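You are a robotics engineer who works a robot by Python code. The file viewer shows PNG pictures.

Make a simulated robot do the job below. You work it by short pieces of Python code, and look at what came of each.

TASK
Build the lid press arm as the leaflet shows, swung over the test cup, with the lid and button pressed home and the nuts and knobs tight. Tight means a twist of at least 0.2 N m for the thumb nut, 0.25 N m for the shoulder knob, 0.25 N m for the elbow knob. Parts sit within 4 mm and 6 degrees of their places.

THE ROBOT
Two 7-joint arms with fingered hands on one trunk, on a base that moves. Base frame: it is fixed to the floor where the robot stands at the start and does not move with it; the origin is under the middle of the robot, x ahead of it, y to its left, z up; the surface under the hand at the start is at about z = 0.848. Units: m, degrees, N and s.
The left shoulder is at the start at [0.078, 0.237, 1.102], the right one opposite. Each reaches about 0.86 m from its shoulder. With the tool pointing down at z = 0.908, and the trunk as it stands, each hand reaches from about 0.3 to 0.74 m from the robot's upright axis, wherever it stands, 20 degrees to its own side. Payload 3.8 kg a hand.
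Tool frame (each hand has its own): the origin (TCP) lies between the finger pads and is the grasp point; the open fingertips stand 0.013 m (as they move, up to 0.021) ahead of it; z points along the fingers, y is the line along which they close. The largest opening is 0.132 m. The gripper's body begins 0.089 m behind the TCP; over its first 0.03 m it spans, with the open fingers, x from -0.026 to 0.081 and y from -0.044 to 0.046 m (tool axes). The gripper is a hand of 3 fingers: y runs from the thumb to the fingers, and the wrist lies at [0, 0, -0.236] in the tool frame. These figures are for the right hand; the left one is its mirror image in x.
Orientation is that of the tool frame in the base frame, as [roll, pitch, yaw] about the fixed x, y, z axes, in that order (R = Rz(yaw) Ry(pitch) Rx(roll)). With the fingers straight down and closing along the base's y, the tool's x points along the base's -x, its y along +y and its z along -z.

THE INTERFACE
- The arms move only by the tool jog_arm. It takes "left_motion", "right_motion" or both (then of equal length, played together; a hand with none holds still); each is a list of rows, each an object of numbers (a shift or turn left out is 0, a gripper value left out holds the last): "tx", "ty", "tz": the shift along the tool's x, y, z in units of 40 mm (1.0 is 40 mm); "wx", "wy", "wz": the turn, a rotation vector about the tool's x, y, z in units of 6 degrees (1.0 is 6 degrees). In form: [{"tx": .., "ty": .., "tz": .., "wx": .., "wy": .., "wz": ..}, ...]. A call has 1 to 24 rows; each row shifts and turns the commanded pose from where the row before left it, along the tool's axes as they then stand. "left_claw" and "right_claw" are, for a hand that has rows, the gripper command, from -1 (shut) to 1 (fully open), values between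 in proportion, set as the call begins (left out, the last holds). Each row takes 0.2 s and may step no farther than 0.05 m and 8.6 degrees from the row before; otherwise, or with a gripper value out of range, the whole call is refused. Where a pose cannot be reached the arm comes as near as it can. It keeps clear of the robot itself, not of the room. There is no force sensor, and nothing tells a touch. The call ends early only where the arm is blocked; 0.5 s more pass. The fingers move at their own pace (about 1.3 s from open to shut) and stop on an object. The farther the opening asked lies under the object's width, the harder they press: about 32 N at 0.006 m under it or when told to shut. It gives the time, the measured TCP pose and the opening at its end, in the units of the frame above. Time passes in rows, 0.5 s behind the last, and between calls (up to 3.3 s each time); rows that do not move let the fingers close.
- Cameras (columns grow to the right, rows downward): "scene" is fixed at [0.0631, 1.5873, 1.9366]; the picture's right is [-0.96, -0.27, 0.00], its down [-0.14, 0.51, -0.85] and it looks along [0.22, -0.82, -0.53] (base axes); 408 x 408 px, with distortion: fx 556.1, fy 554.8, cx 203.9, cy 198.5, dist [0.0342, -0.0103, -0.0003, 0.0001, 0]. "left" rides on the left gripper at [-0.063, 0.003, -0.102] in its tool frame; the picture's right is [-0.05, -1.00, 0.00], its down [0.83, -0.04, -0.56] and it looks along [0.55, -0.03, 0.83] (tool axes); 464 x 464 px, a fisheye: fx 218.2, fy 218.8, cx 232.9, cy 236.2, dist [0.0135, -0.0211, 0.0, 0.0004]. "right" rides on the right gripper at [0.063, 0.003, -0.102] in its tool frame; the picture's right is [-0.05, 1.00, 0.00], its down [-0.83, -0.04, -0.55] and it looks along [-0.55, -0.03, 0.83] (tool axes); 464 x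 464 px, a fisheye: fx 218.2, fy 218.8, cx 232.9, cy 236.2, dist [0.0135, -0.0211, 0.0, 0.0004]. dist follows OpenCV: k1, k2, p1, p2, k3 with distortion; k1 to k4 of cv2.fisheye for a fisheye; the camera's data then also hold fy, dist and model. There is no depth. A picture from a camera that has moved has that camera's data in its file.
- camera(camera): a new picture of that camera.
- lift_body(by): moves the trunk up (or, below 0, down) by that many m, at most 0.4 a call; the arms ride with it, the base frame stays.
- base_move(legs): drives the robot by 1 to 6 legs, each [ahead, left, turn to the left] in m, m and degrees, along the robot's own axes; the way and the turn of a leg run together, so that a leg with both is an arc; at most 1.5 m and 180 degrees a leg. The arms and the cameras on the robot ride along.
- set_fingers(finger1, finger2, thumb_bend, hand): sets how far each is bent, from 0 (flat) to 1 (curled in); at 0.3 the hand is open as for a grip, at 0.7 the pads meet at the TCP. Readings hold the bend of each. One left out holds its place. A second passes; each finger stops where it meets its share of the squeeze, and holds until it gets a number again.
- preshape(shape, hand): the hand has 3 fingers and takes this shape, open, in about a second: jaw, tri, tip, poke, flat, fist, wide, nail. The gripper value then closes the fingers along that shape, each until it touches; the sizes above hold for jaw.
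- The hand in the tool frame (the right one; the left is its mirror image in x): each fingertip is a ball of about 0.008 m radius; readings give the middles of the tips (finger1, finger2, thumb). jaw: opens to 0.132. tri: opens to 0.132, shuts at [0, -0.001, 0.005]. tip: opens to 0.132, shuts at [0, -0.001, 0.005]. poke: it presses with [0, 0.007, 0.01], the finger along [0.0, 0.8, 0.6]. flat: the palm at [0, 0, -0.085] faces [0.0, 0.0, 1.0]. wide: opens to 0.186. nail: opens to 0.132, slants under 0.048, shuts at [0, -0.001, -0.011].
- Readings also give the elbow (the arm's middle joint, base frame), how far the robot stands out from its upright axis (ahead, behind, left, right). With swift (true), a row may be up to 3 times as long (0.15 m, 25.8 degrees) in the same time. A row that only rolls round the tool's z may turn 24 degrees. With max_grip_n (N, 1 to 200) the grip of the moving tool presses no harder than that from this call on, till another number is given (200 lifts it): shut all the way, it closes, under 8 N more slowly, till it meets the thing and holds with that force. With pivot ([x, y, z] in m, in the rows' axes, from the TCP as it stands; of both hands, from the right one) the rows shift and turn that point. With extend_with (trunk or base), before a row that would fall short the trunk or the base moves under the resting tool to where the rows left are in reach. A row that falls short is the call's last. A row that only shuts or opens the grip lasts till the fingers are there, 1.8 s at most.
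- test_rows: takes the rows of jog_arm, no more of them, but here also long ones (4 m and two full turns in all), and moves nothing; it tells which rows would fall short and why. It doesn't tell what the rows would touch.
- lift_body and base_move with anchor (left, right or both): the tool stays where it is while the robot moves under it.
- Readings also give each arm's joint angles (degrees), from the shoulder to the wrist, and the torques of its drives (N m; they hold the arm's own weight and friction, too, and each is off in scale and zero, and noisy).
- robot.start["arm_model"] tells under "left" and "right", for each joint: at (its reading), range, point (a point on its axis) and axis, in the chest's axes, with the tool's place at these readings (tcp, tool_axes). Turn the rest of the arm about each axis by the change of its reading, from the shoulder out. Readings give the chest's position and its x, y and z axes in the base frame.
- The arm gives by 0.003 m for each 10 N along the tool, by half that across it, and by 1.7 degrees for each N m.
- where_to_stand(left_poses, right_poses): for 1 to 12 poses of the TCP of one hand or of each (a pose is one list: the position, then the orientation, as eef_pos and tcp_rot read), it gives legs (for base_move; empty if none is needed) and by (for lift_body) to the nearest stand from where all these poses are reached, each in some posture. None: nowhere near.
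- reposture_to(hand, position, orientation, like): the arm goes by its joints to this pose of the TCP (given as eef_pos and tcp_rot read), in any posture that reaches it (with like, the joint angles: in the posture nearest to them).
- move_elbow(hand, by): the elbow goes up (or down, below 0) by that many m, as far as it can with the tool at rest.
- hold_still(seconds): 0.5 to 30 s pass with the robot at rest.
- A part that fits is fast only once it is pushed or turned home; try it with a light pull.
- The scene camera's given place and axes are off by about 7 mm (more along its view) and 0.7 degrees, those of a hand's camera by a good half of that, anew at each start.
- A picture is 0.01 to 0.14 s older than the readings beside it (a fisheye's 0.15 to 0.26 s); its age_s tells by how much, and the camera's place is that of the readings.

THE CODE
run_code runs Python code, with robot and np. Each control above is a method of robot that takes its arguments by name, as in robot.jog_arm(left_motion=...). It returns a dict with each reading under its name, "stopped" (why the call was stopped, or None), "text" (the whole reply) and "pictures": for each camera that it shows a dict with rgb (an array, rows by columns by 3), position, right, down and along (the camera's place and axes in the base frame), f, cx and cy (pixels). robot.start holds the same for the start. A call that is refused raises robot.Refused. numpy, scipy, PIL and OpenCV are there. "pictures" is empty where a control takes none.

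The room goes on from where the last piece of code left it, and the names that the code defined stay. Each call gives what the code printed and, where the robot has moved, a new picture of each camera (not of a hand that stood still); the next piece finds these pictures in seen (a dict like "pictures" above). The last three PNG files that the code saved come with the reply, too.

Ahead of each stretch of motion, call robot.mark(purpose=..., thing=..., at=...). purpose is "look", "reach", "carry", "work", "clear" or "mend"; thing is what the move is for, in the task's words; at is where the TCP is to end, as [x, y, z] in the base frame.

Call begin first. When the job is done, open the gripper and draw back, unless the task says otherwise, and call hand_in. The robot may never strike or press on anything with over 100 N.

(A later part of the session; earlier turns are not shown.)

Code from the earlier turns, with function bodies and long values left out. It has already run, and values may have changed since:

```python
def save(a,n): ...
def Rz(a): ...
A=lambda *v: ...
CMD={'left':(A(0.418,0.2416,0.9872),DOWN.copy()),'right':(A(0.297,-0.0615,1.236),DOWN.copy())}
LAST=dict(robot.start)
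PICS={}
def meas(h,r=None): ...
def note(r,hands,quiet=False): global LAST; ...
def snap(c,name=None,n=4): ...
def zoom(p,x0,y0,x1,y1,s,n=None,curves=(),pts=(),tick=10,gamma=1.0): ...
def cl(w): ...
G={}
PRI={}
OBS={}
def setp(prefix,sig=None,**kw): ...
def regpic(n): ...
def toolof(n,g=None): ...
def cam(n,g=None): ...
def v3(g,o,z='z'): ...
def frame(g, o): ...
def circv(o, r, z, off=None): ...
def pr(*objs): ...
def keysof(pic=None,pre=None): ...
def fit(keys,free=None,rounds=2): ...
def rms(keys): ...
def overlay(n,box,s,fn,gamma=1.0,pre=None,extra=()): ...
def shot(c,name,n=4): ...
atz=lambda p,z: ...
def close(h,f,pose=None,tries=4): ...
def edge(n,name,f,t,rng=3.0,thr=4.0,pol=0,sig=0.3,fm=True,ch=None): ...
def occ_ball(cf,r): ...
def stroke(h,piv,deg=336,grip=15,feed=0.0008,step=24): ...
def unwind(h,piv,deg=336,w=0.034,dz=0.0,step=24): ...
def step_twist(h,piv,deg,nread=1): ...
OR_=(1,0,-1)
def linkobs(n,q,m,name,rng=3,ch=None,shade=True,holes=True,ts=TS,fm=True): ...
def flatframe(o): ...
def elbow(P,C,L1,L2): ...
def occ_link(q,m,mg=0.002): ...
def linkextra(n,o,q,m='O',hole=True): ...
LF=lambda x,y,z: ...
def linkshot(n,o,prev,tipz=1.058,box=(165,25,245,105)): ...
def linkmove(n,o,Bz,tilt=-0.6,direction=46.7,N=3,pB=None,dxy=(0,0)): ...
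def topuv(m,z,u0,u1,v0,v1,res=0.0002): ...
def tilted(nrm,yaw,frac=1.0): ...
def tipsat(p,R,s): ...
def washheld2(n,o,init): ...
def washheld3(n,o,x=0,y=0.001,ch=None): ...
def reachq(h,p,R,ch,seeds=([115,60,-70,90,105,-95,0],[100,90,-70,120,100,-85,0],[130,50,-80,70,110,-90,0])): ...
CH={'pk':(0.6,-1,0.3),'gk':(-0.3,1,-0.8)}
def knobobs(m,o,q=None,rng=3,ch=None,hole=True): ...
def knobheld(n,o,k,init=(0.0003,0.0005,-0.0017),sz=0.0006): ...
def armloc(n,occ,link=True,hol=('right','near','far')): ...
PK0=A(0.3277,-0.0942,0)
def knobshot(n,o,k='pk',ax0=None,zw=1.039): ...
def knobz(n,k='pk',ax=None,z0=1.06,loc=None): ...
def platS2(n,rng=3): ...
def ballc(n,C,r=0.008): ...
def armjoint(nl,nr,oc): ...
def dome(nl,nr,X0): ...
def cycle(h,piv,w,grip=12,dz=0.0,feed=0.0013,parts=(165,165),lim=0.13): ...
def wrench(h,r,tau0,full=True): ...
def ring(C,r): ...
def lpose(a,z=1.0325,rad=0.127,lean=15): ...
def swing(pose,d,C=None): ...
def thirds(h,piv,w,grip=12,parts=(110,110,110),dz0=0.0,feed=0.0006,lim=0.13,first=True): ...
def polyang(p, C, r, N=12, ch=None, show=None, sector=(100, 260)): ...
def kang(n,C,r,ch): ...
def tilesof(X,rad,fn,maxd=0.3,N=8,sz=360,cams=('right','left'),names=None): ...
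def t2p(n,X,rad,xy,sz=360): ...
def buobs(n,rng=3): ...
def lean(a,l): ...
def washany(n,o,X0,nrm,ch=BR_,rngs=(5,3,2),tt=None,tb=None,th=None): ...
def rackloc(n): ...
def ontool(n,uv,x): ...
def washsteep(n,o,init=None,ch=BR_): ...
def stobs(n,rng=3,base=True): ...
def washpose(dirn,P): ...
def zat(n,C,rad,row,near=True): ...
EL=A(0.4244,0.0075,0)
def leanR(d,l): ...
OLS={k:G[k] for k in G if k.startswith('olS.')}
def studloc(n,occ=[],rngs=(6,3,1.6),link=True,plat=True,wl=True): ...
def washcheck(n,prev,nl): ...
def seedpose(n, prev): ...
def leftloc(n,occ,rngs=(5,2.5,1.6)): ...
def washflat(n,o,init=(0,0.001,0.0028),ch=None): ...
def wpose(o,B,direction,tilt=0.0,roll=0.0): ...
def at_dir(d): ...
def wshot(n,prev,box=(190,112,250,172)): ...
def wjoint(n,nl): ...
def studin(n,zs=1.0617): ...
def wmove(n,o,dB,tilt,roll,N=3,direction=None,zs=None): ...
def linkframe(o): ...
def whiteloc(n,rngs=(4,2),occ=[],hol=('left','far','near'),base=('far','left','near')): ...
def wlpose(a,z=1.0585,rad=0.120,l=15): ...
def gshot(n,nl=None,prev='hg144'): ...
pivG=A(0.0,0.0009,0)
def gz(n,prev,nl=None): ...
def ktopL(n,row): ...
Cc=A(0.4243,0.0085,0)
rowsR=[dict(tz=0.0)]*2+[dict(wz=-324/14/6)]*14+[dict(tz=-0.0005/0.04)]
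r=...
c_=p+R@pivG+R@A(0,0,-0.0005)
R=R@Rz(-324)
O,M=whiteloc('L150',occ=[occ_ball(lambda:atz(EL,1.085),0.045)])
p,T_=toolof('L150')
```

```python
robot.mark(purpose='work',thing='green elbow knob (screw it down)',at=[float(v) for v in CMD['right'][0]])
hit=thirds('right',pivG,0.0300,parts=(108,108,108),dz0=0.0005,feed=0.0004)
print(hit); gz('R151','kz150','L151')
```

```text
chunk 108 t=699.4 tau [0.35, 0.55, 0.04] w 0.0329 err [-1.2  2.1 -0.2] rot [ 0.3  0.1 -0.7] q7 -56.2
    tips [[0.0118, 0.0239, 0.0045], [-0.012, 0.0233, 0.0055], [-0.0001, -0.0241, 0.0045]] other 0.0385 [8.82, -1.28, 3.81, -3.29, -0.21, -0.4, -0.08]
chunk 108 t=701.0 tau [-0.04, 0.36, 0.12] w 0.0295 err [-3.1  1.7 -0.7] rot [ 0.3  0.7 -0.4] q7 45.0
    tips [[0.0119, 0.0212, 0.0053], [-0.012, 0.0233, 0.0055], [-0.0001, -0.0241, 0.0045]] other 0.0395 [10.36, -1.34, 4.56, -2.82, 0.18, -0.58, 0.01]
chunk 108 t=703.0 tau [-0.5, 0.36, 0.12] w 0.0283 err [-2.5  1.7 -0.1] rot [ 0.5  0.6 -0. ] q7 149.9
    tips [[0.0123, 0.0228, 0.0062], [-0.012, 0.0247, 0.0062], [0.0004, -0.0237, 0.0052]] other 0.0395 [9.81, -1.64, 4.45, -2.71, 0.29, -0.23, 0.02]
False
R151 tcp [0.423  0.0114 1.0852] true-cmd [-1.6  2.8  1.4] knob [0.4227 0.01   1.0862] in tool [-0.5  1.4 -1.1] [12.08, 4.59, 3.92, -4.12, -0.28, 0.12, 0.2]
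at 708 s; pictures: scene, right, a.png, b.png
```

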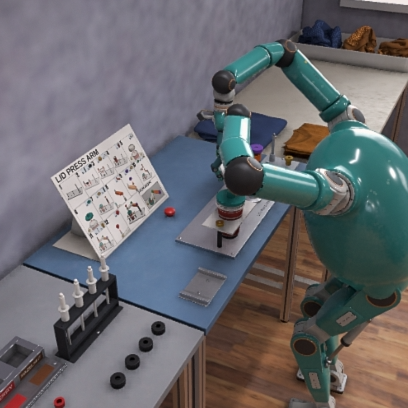

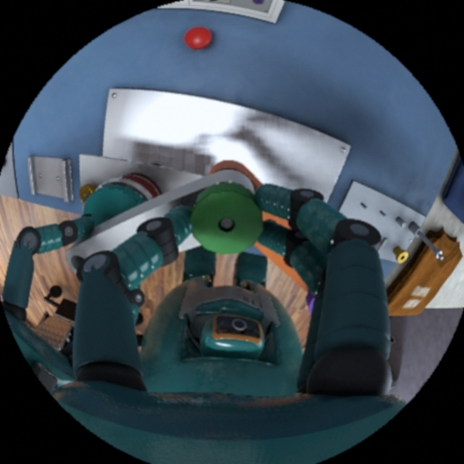

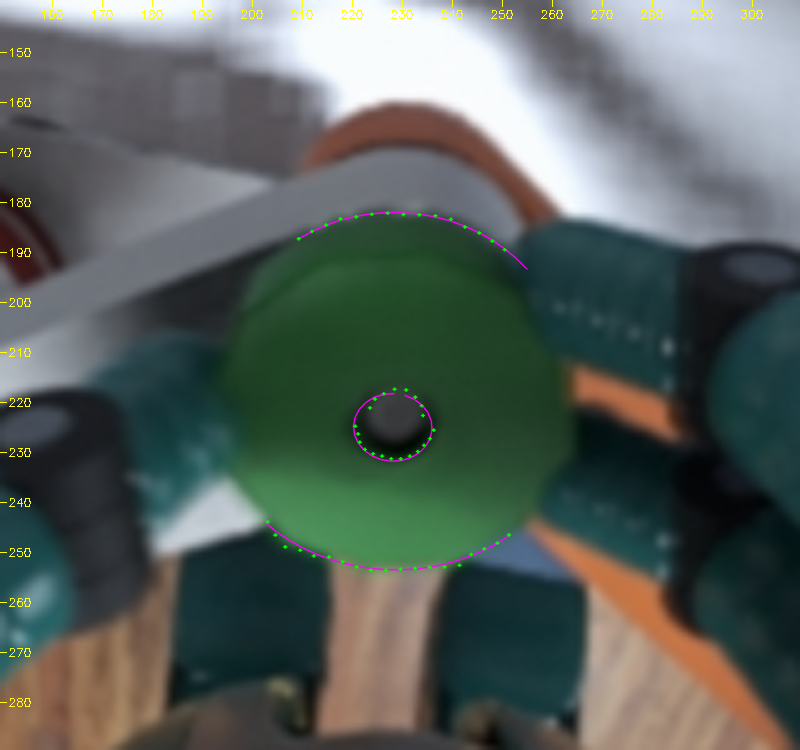

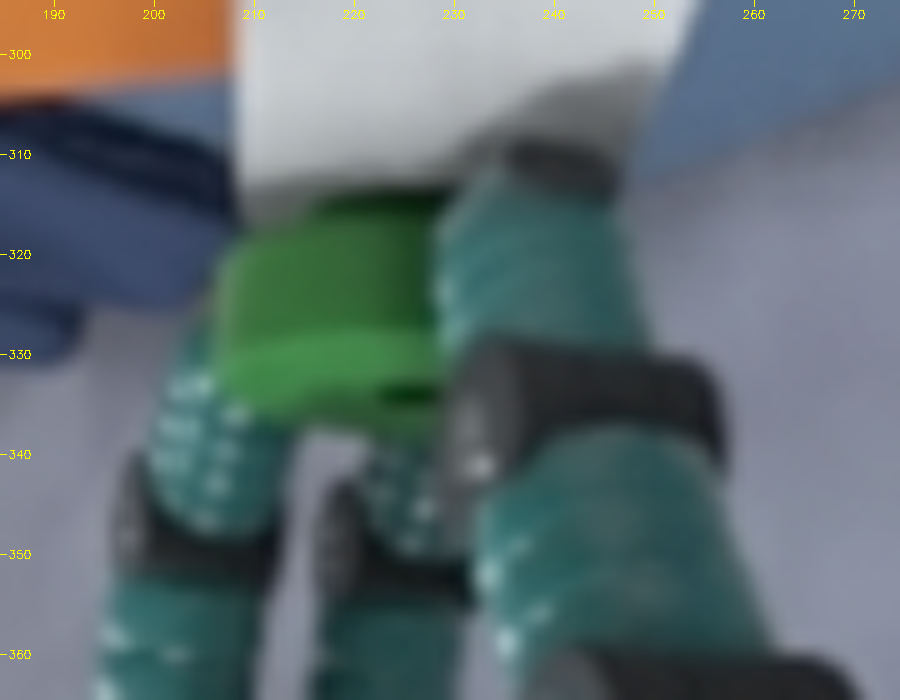

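```python
r=unwind('right',pivG,96,w=0.046,dz=-0.0006)
gz('R152','kz151','L152'); seedpose('L152','L150'); O,M=whiteloc('L152',occ=[occ_ball(lambda:atz(EL,1.085),0.045)])
p,T_=toolof('L152'); print('tips in link frame',[ (M.T@(p+T_@A(*t)-O)*1e3).round(1) for t in LAST['left_fingertips']],LAST['left_joint torques'])
print(np.round(polyang(cam('R152'),v3(G,'kz152'),0.0195,ch=CH['gk'],sector=(115,245)),2))
```

```text
R152 tcp [0.4233 0.0095 1.0843] true-cmd [-0.5  2.   0. ] knob [0.4216 0.0095 1.0855] in tool [ 0.4 -1.7 -1.2] [13.99, 4.84, 5.62, -2.9, 0.07, -0.03, 0.0]
L152/base_far 20 0.11; L152/base_left 16 0.24; L152/base_near 60 0.22; L152/holS_left 50 0.19; L152/holS_near 37 0.41
L152/wlS_t 33 0.31; L152/wlS_b 8 1.03; L152/wlS_n 7 0.69; L152/wlS_g 20 0.59; L152/wlS_v1 1 1.02; L152/wlS_v-1 4 0.98; L152/plT_o 8 0.09; L152/plT_ht 0 0.00; L152/plT_hb 1 0.17
wlS x=422.3(0.1) y=9.9(0.2) z=1066.1(0.4) a=2016.8(1.1) rx=0.4(6.4) ry=-9.6(3.4)
plT x=361.8(0.3) y=134.5(0.4) z=996.2(0.3) r=46.2(0.2) zh=1018.7(0.3) rh=14.2(0.2)
dir 115.55 sag -0.55 big hole [0.3612 0.1376 1.0561] hole - platen along/across [ 3.03 -0.77] true-cmd [-1.   0.6  0.4]
tips in link frame [array([129.7,  29.7, -16.7]), array([105.9,  28.5, -10.2]), array([118.5, -28. , -12. ])] [9.34, -1.69, 4.45, -3.69, -0.07, -0.29, 0.03]
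[25.15  0.24  0.06]
at 714 s; pictures: scene, right, a.png, b.png
```

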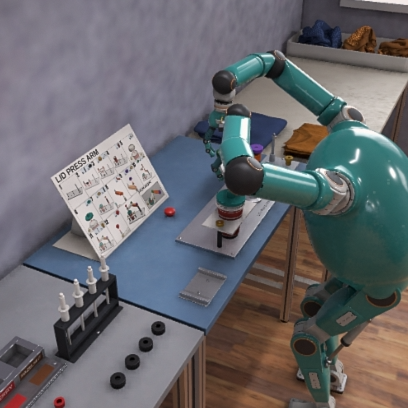

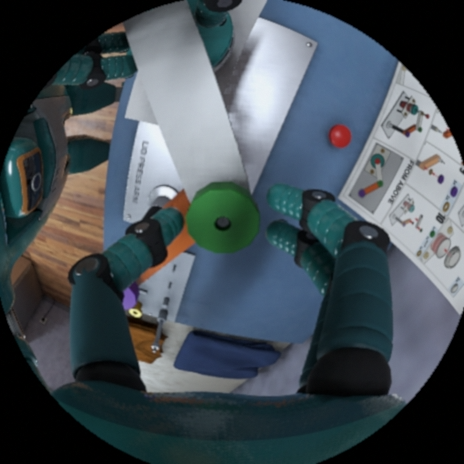

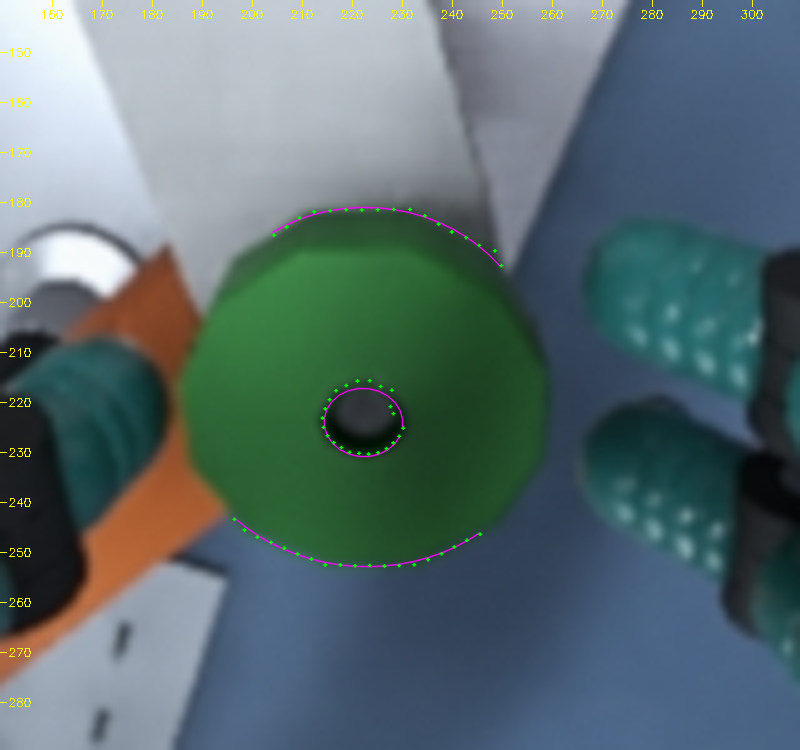

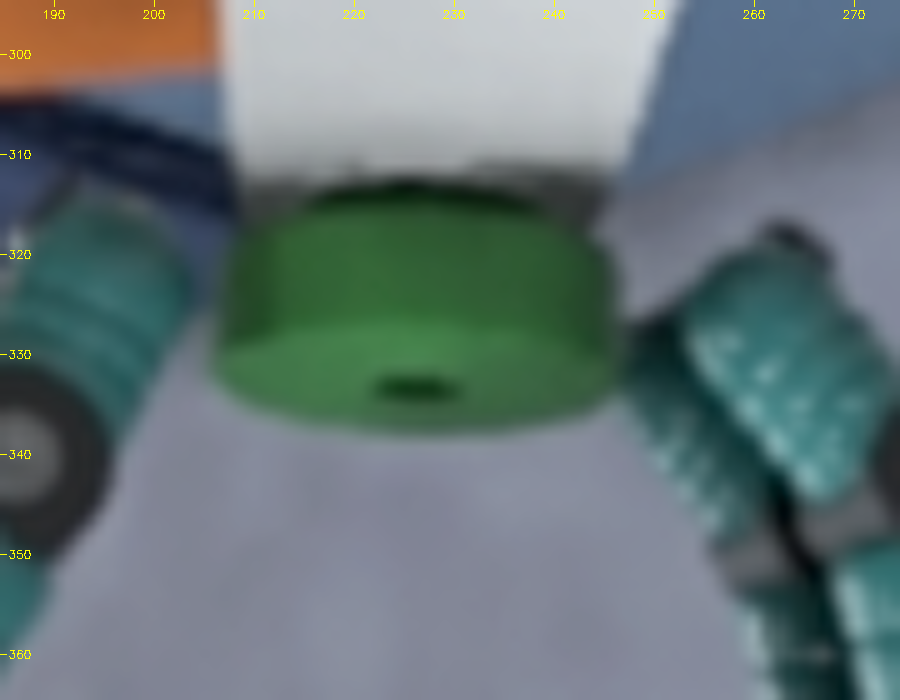

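```python
def olnow(ns,occf):
    for k in [k for k in OBS if k[1].startswith('olN')]: del OBS[k]
    linkframe('olN'); setp('olN',x=(OLS['olS.x'],0.0002),y=(OLS['olS.y'],0.0002),z=(OLS['olS.z'],0.0003),a=(OLS['olS.a'],0.03),rx=(0.004,0.005),ry=(0.005,0.006))
    for r_ in (4,2):
        for n in ns:
            PICS[n]['occ']=occf(n); linkobs(n,'olN','O','olN',rng=r_,ch=OR_,holes=False,shade=False)
        ks=[k for k in OBS if k[1].startswith('olN')]; fit(ks,free=['olN.'],rounds=2)
    O,M=frame(G,'olN'); print(ns,'dir %.2f sag %.2f'%(np.degrees(G['olN.a']),np.degrees(G['olN.ry'])),'elbow',(O+M[:,0]*G['O.L']).round(4),end='  '); rms(ks)
occf=lambda n:[occ_ball(lambda:atz(PK0,1.055),0.027),occ_link('wlS','Wh',0.003),occ_ball(lambda:atz(EL,1.09 if n not in('R145','L145') else 1.10),0.026)]
for n in ('R145','R147','R150','R152'): olnow([n],occf)
for n in ('L142','L145','L150','L152'): olnow([n],occf)
olnow(['R150','L150'],occf); olnow(['R152','L152'],occf)
save(np.hstack([zoom(PICS[n],165,70,310,345,3.6) for n in ('L150','L152')]),'a.png')
```

```text
['R145'] dir 47.35 sag 0.06 elbow [0.4238 0.0085 1.0377]  R145/olN_t 0 0.00; R145/olN_b 26 0.40
['R147'] dir 47.44 sag 0.09 elbow [0.4236 0.0086 1.0376]  R147/olN_t 1 0.03; R147/olN_b 26 0.38
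['R150'] dir 47.93 sag -0.03 elbow [0.4223 0.01   1.0383]  R150/olN_t 0 0.00; R150/olN_b 26 0.44
['R152'] dir 47.96 sag 0.39 elbow [0.4223 0.0096 1.0369]  R152/olN_t 8 0.08; R152/olN_b 3 0.33
['L142'] dir 48.05 sag -0.39 elbow [0.4224 0.0096 1.0399]  L142/olN_t 13 0.37; L142/olN_b 5 0.39
['L145'] dir 48.96 sag -0.78 elbow [0.4207 0.0111 1.0413]  L145/olN_t 13 0.54; L145/olN_b 8 0.32
['L150'] dir 48.94 sag -0.74 elbow [0.4207 0.011  1.0411]  L150/olN_t 12 0.52; L150/olN_b 6 0.43
['L152'] dir 49.79 sag -0.63 elbow [0.4191 0.0124 1.0406]  L152/olN_t 12 0.47; L152/olN_b 6 0.41
['R150', 'L150'] dir 47.95 sag -0.29 elbow [0.4223 0.01   1.0402]  R150/olN_t 0 0.00; R150/olN_b 26 0.50; L150/olN_t 12 0.58; L150/olN_b 6 0.58
['R152', 'L152'] dir 48.44 sag -0.16 elbow [0.4213 0.0105 1.0392]  R152/olN_t 9 0.25; R152/olN_b 3 0.54; L152/olN_t 12 0.56; L152/olN_b 6 0.59
at 714 s; pictures: a.png
```

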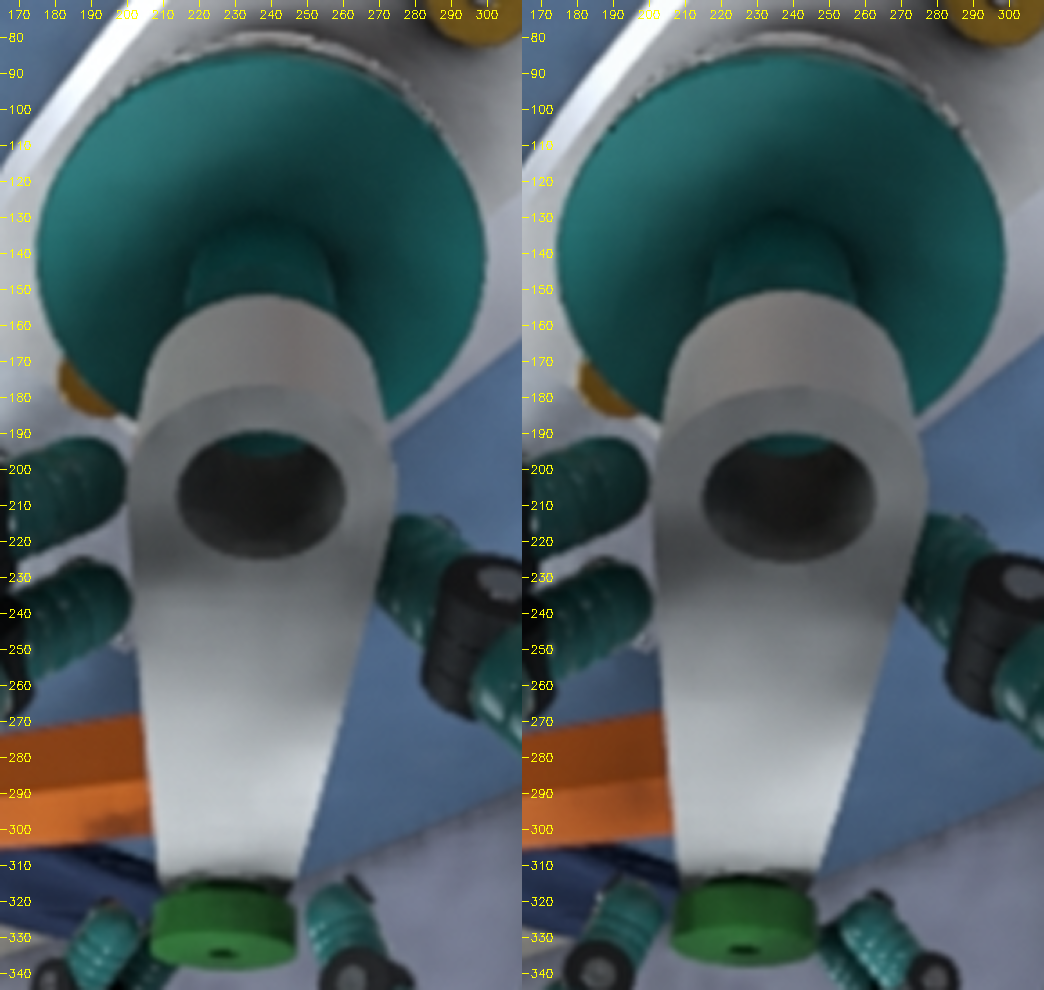

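```python
import inspect
from PIL import Image
for c in ('scene','left','right'):
    p=snap(c,None,3); Image.fromarray(p['rgb']).resize((928,928),Image.BICUBIC).save(c+'_now.png')
print(CMD); print({k:LAST[k] for k in LAST if k not in ('text','pictures')})
```

```text
{'left': (array([0.3704, 0.1161, 1.0585]), array([[ 0.4311, -0.8949,  0.1154],
       [-0.8643, -0.4463, -0.232 ],
       [ 0.2591,  0.0003, -0.9658]])), 'right': (array([0.4239, 0.0075, 1.0843]), array([[-0.2169,  0.9762,  0.0089],
       [ 0.9762,  0.2169,  0.0016],
       [-0.0003,  0.009 , -1.    ]]))}
{'stopped': None, 'time_s': 714.3, 'left_eef_pos': [0.3692, 0.1149, 1.0584], 'left_tcp_rot': [-179.8, -15.0, -63.8], 'left_width': 0.0387, 'left_shape': 'jaw', 'left_bend': [0.58, 0.58, 0.58], 'left_fingertips': [[-0.0128, 0.028, 0.005], [0.0119, 0.0271, 0.0051], [-0.0001, -0.0295, 0.0041]], 'left_joint angles': [143.7, 85.2, -86.7, 130.7, -59.9, 76.2, 106.4], 'left_joint torques': [9.34, -1.69, 4.45, -3.69, -0.07, -0.29, 0.03], 'left_elbow': [0.2633, 0.4575, 1.2648], 'right_eef_pos': [0.4222, 0.0096, 1.0845], 'right_tcp_rot': [179.8, -0.7, 101.9], 'right_width': 0.0454, 'right_shape': 'jaw', 'right_bend': [0.56, 0.56, 0.56], 'right_fingertips': [[0.0123, 0.0304, 0.005], [-0.0119, 0.0318, 0.0044], [-0.0005, -0.0309, 0.0043]], 'right_joint angles': [143.9, 39.9, -83.8, 88.0, 122.2, -91.7, 62.3], 'right_joint torques': [13.99, 4.84, 5.62, -2.9, 0.07, -0.03, 0.0], 'right_elbow': [0.317, -0.2724, 1.2918], 'trunk travel left (down, up)': [-0.399, 0.082], 'robot x, y, heading': [-0.011, 0.012, -4.6], 'stands out': [0.501, 0.28, 0.54, 0.314], 'chest position': [0.0206, 0.0045, 1.0994], 'chest axes': [[0.9109, -0.0763, -0.4054], [0.0835, 0.9965, 0.0], [0.404, -0.0339, 0.9141]]}
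at 714 s; pictures: scene_now.png, left_now.png, right_now.png
```

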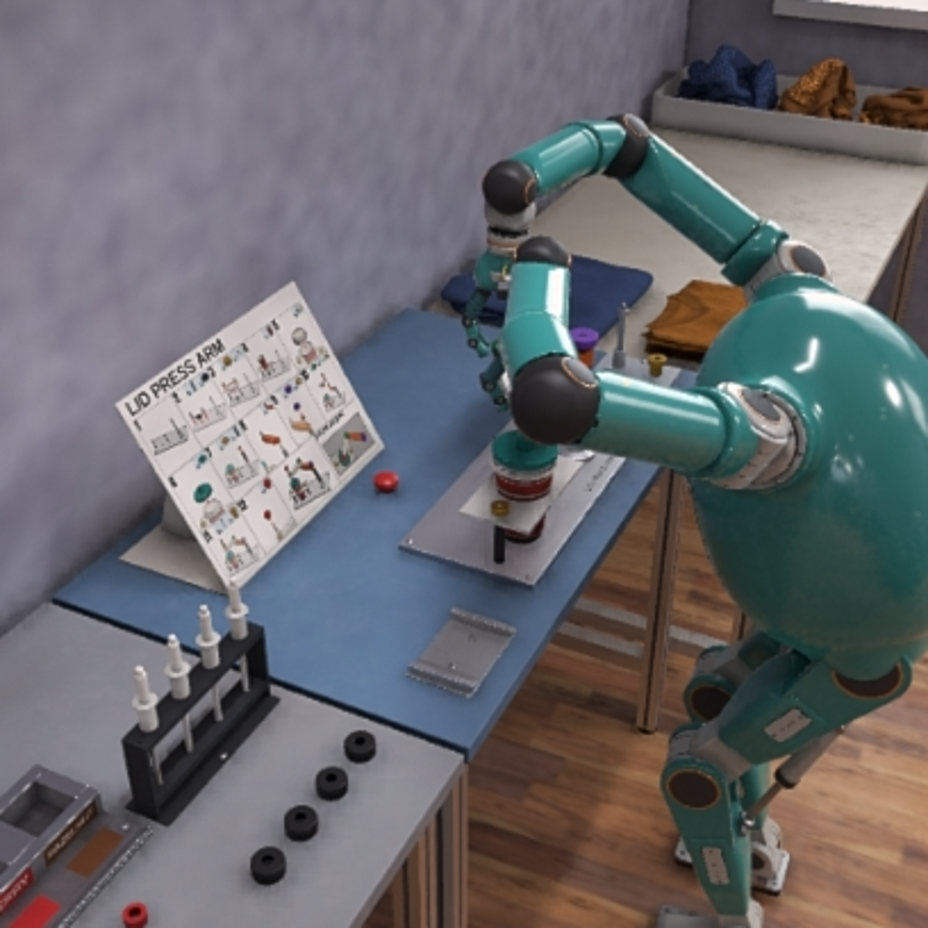

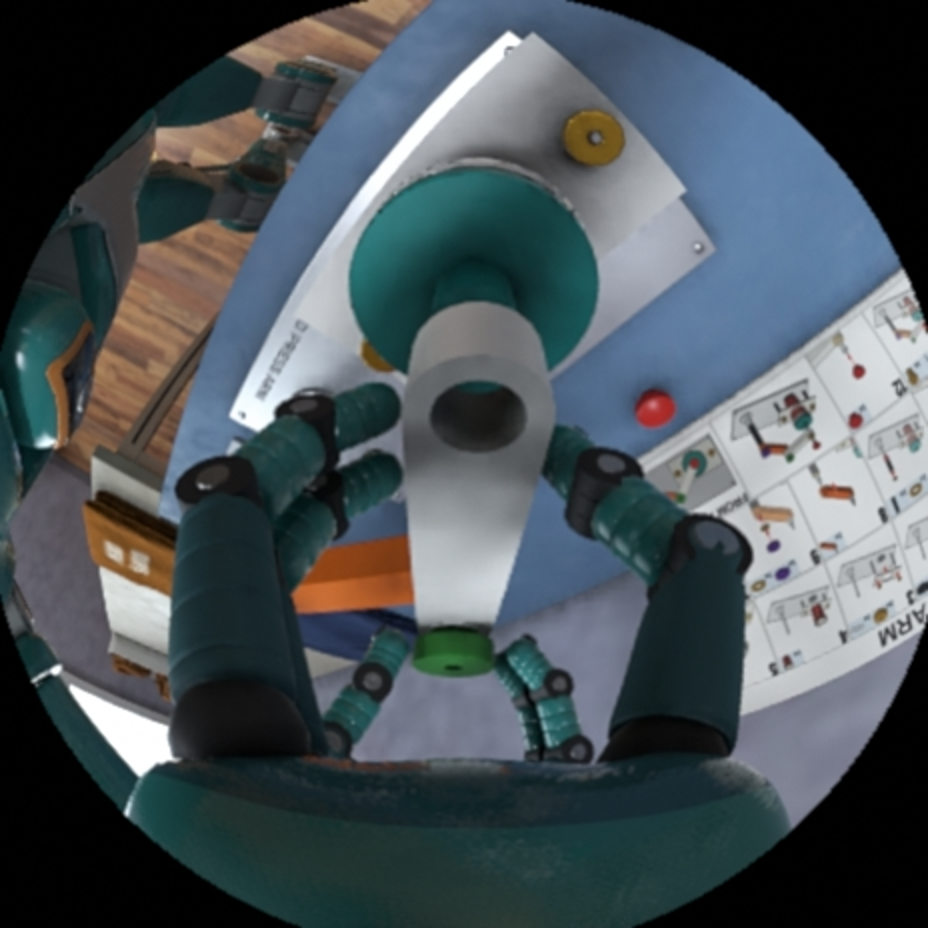

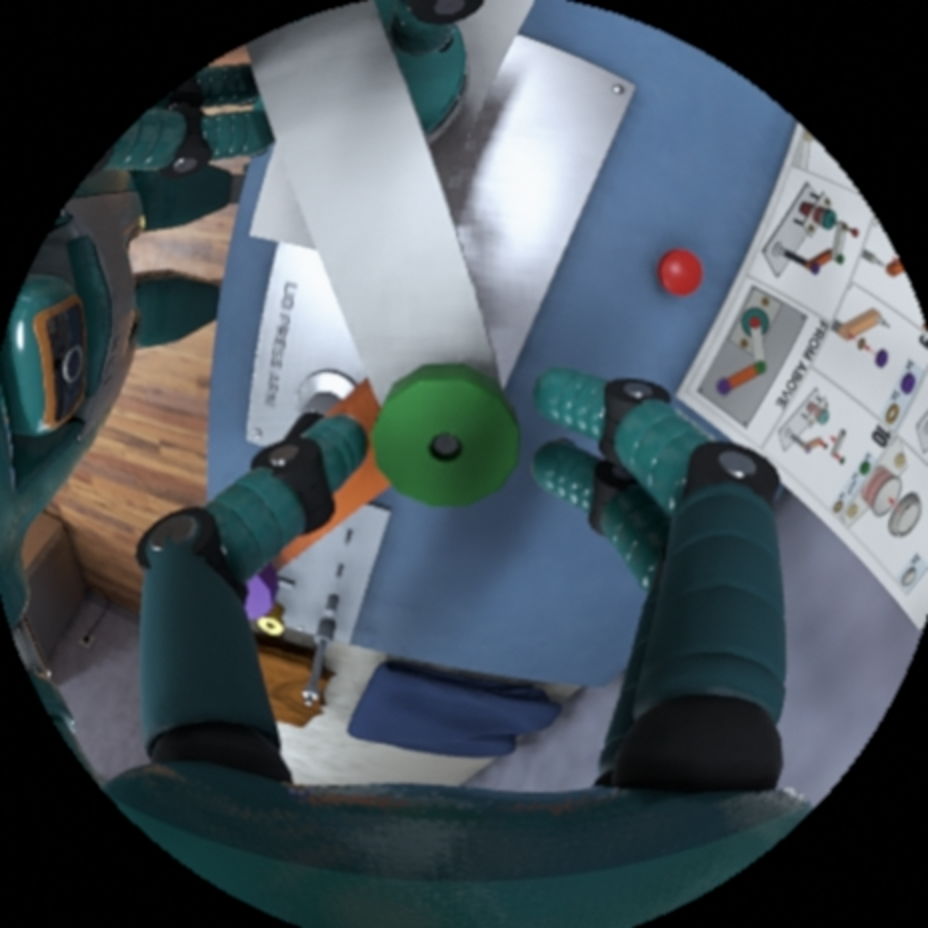

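```python
pr('wlS','plT','Wh','olS','O')
overlay('L152',(165,70,310,240),6,'a.png',gamma=0.9)
```

```text
wlS x=422.3(0.1) y=9.9(0.2) z=1066.1(0.4) a=2016.8(1.1) rx=0.4(6.4) ry=-9.6(3.4)
plT x=361.8(0.3) y=134.5(0.4) z=996.2(0.3) r=46.2(0.2) zh=1018.7(0.3) rh=14.2(0.2)
Wh L=141.5(0.1) hw=18.5(0.0) h=22.7(0.1) r0=8.2(0.1) r1=11.1(0.1)
olS x=328.1(0.2) y=-95.0(0.2) z=1038.0(0.4) a=817.6(2.2) rx=5.2(2.6) ry=5.6(3.1)
O L=140.8(0.1) hw=18.4(0.0) h=22.4(0.1) r0=8.3(0.0) rs=7.8(0.1) rt=4.5(0.1)
at 714 s; pictures: a.png
```

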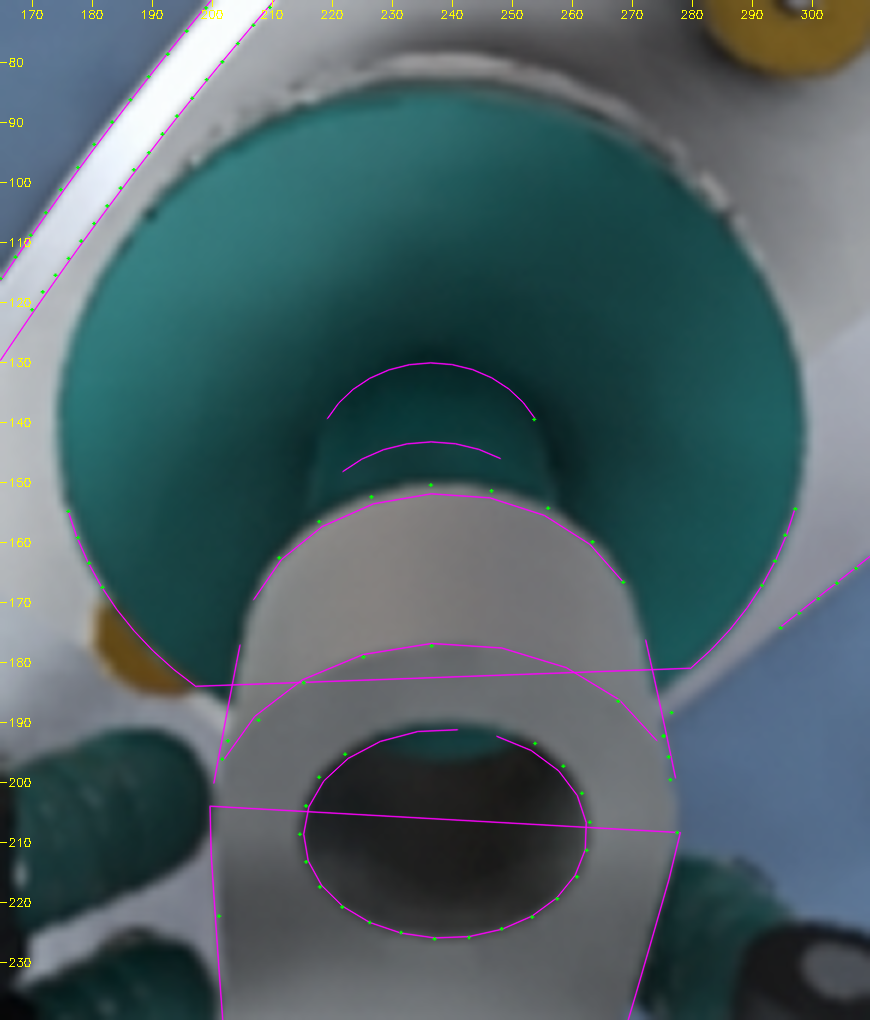

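```python
p=snap('left','L153',8); p['tips']=LAST['left_fingertips']; regpic('L153')
for k in ('tx','ty','tz','rx','ry','rz'): G['pL153.'+k]=G['pL152.'+k]
im=p['rgb'].astype(float); q=dict(p); q['rgb']=np.clip((im/255)**0.6*330-40,0,255).astype(np.uint8)
zoom(q,165,70,310,240,6,'a.png')
print([k for k in G if k.startswith(('plat','lid','cup'))]); pr('platS','cupS')
```

```text
['plat.x', 'plat.y', 'plat.r', 'plat.z', 'plat.rh', 'plat.zh', 'plat.ri', 'cup.x', 'cup.y', 'cup.z', 'cup.r', 'cup.rb', 'cup.rt', 'lid.x', 'lid.y', 'lid.z', 'lid.rt', 'lid.r', 'lid.z0', 'lid.ri', 'cupi.r', 'cupi.d', 'cupi.ro', 'cupi.a', 'cupi.b', 'cupS.x', 'cupS.y', 'cupS.z', 'cupS.r', 'cupS.bx', 'cupS.by', 'cup.ri', 'lid.zs', 'lid.rs', 'platS.x', 'platS.y', 'platS.dz']
platS x=362.8(0.1) y=134.0(0.1) dz=149.0(0.1)
cupS x=363.1(0.1) y=134.7(0.3) z=976.3(0.6) r=42.3(0.2) bx=-1.1(0.2) by=-1.3(0.2)
at 714 s; pictures: a.png
```

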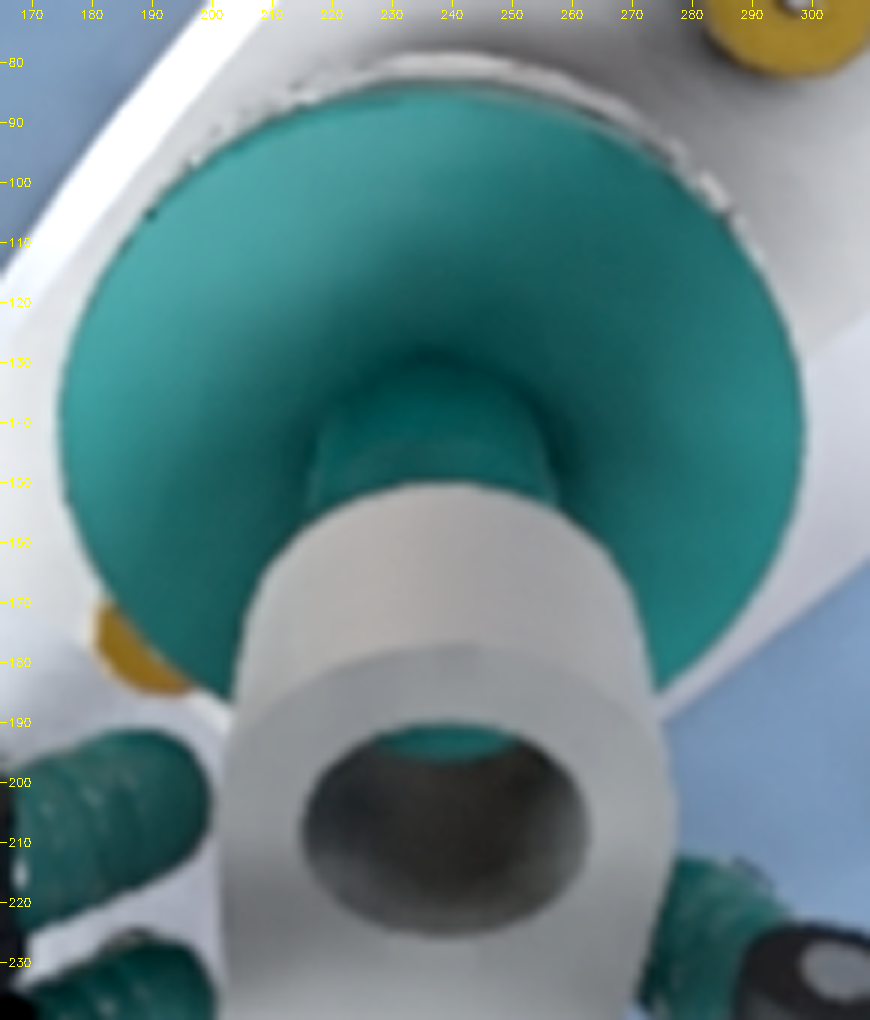

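```python
n='L153'; PICS[n]['occ']=[]
setp('bh',x=(0.3612,0.005),y=(0.1365,0.005),z=(1.066,0.003),r=(0.0111,0.0003),ro=(0.0185,0.0002),h=(0.0227,0.001))
setp('pU',x=(0.3618,0.003),y=(0.1345,0.003),z=(0.9964,0.0003),r=(0.0467,0.0003),t=(0.004,0.003))
for r_ in (3,1.5):
    edge(n,'bh_t',circv('bh','bh.r','bh.z'),np.r_[np.arange(35,326,12.)],rng=r_,fm=False)
    edge(n,'bh_tn',circv('bh','bh.r','bh.z'),np.arange(-24,25,12.),rng=r_,fm=False,ch=(1,-0.3,0))
    edge(n,'bh_b',circv('bh','bh.r',lambda g:g['bh.z']-g['bh.h']),np.arange(155,206,10.),rng=r_,fm=False,ch=(0,1,0))
    edge(n,'bh_eb',circv('bh','bh.ro',lambda g:g['bh.z']-g['bh.h']),np.arange(-70,71,10.),rng=r_,fm=False,ch=(1,-0.3,0))
    edge(n,'bh_et',circv('bh','bh.ro','bh.z'),np.arange(-50,51,10.),rng=min(r_,2),fm=False,thr=2,sig=0.5)
    edge(n,'pU_t',circv('pU','pU.r','pU.z'),np.r_[np.arange(85,140,5.),np.arange(222,276,5.)],rng=r_,fm=False,ch=(1,-0.5,0))
    edge(n,'pU_b',circv('pU','pU.r',lambda g:g['pU.z']-g['pU.t']),np.arange(-75,76,5.),rng=r_,fm=False,ch=(1,-0.8,0))
    ks=keysof(n,'bh_')+keysof(n,'pU_'); fit(ks,free=['bh.','pU.'],rounds=2)
rms(ks); pr('bh','pU','plat','lid'); print((Rz(-116)@(v3(G,'bh')-v3(G,'pU'))*1e3).round(2), toolof(n)[0], cam(n)['position'])
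overlay(n,(165,70,310,240),6,'a.png',gamma=0.9)
```

```text
L153/bh_t 25 0.15; L153/bh_tn 5 0.17; L153/bh_b 6 0.23; L153/bh_eb 15 0.15; L153/bh_et 11 0.41; L153/pU_t 22 0.20; L153/pU_b 24 0.32
bh x=361.3(0.3) y=137.5(0.6) z=1067.0(0.7) r=11.4(0.1) ro=18.4(0.2) h=24.2(0.3)
pU x=361.6(0.1) y=135.0(0.1) z=996.2(0.3) r=46.2(0.1) t=3.3(0.6)
plat x=509.7(0.1) y=420.3(0.0) r=46.8(0.1) z=847.4(0.2) rh=14.5(0.1) zh=869.3(0.1) ri=5.6(0.0)
lid x=610.2(0.1) y=265.2(0.1) z=858.2(0.1) rt=40.6(0.1) r=46.7(0.1) z0=840.6(0.2) ri=34.0(0.0) zs=845.3(1.0) rs=46.1(0.3)
[ 2.39 -0.84 70.73] [0.3695 0.1167 1.0589] [0.3259 0.1969 1.1433]
at 714 s; pictures: a.png
```

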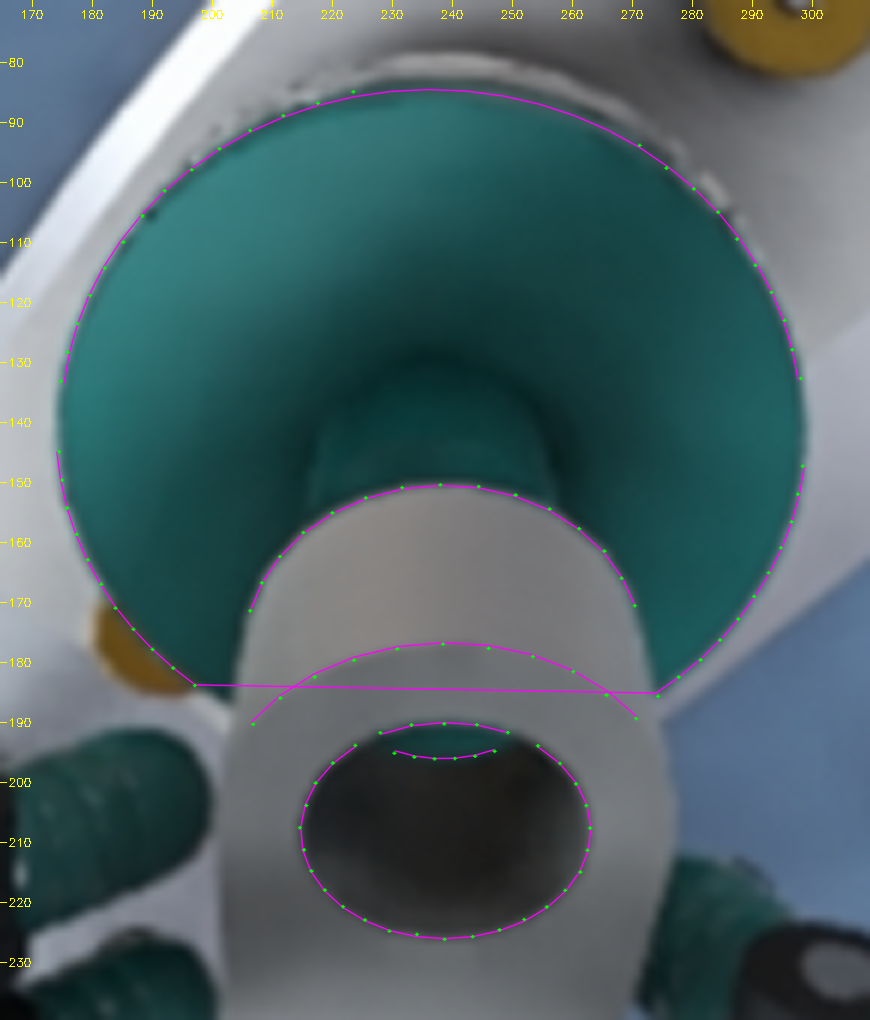

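```python
robot.mark(purpose='work',thing='elbow knob',at=[0.4232,0.0075,1.0843])
p,R=CMD['right']
r=close('right',30,(p+A(-0.0006,-0.0021,0),R))
t=step_twist('right',pivG,6)
print(LAST['left_joint torques'],LAST['right_joint torques'])
```

```text
right t=715.9 pos [0.4209 0.0074 1.0834] err mm [-2.4  2.  -0.9] rot err [ 0.6  0.5 -0.6] w 0.0311 q [143.8, 40.3, -83.8, 88.6, 122.2, -91.6, 62.5] tau [14.08, 6.05, 6.03, -3.29, -0.29, 0.11, -0.03]
tips [[0.0123, 0.0236, 0.0054], [-0.0123, 0.0213, 0.0048], [0.0005, -0.0251, 0.0045]]
twist 6 tau [-0.29 -0.44  0.26] [0.26 0.25] w 0.0276 err [-3.5  3.8  0.3] rot [ 0.5 -0.   0.2]
[9.6, -1.08, 4.2, -2.63, 0.37, -0.48, 0.03] [12.32, 6.11, 4.55, -2.9, -0.16, -0.51, 0.25]
at 717 s; pictures: scene, right
```

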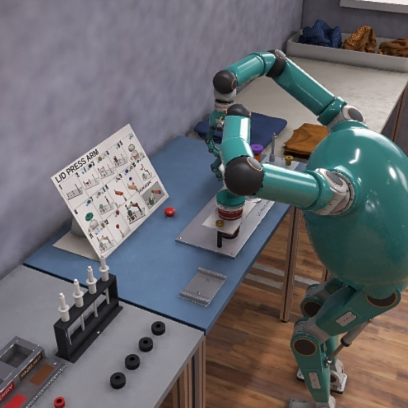

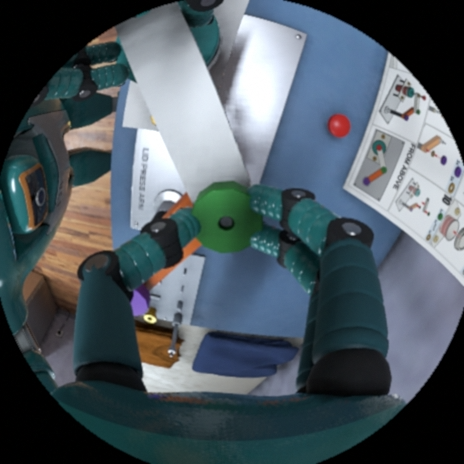

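```python
def bhfit(n,prev=None,show=True):
    PICS[n]['occ']=[]
    if prev:
        for k in ('tx','ty','tz','rx','ry','rz'): G['p'+n+'.'+k]=G['p'+prev+'.'+k]
    setp('bh',x=(G['bh.x'],0.005),y=(G['bh.y'],0.005),z=(1.0665,0.002),r=(0.0114,0.0001),ro=(0.0184,0.0001),h=(0.0242,0.0002))
    setp('pU',x=(G['pU.x'],0.003),y=(G['pU.y'],0.003),z=(0.9962,0.0003),r=(0.0462,0.0001),t=(0.0033,0.0003))
    for r_ in (5,3,1.5):
        edge(n,'bh_t',circv('bh','bh.r','bh.z'),np.r_[np.arange(35,326,12.)],rng=r_,fm=False)
        edge(n,'bh_eb',circv('bh','bh.ro',lambda g:g['bh.z']-g['bh.h']),np.arange(-70,71,10.),rng=r_,fm=False,ch=(1,-0.3,0))
        if r_<4:
            edge(n,'bh_tn',circv('bh','bh.r','bh.z'),np.arange(-24,25,12.),rng=r_,fm=False,ch=(1,-0.3,0))
            edge(n,'bh_b',circv('bh','bh.r',lambda g:g['bh.z']-g['bh.h']),np.arange(155,206,10.),rng=r_,fm=False,ch=(0,1,0))
        edge(n,'pU_t',circv('pU','pU.r','pU.z'),np.r_[np.arange(85,140,5.),np.arange(222,276,5.)],rng=r_,fm=False,ch=(1,-0.5,0))
        edge(n,'pU_b',circv('pU','pU.r',lambda g:g['pU.z']-g['pU.t']),np.arange(-75,76,5.),rng=r_,fm=False,ch=(1,-0.8,0))
        ks=keysof(n,'bh_')+keysof(n,'pU_'); fit(ks,free=['bh.','pU.'],rounds=2)
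    rms(ks); pr('bh','pU'); d=(Rz(-116)@(v3(G,'bh')-v3(G,'pU'))*1e3); print('hole-platen along/across',d.round(2))
    if show: overlay(n,(165,70,310,240),5,'b.png',gamma=0.9)
shot('left','L154'); bhfit('L154','L153')
shot('right','R154'); zoom(PICS['R154'],150,140,310,290,6,'a.png',gamma=0.8)
zoom(PICS['L154'],180,290,285,370,9,'c.png',gamma=0.7)
print(LAST['right_fingertips'],LAST['right_joint torques'],meas('right')[0],meas('left')[0])
```

```text
L154/bh_t 8 0.91; L154/bh_eb 2 0.72; L154/bh_tn 1 0.35; L154/bh_b 2 0.64; L154/pU_t 20 0.18; L154/pU_b 29 0.47
bh x=359.2(0.2) y=141.4(0.3) z=1073.7(0.4) r=11.6(0.1) ro=18.4(0.1) h=24.0(0.2)
pU x=361.7(0.1) y=134.9(0.1) z=996.1(0.2) r=46.2(0.1) t=3.2(0.3)
hole-platen along/across [ 6.89 -0.59 77.53]
[[0.012, 0.0188, 0.0042], [-0.0115, 0.0197, 0.0045], [-0.0005, -0.0205, 0.0023]] [12.32, 6.11, 4.55, -2.9, -0.16, -0.51, 0.25] [0.4197 0.0093 1.0846] [0.3694 0.1157 1.0585]
at 725 s; pictures: b.png, a.png, c.png
```

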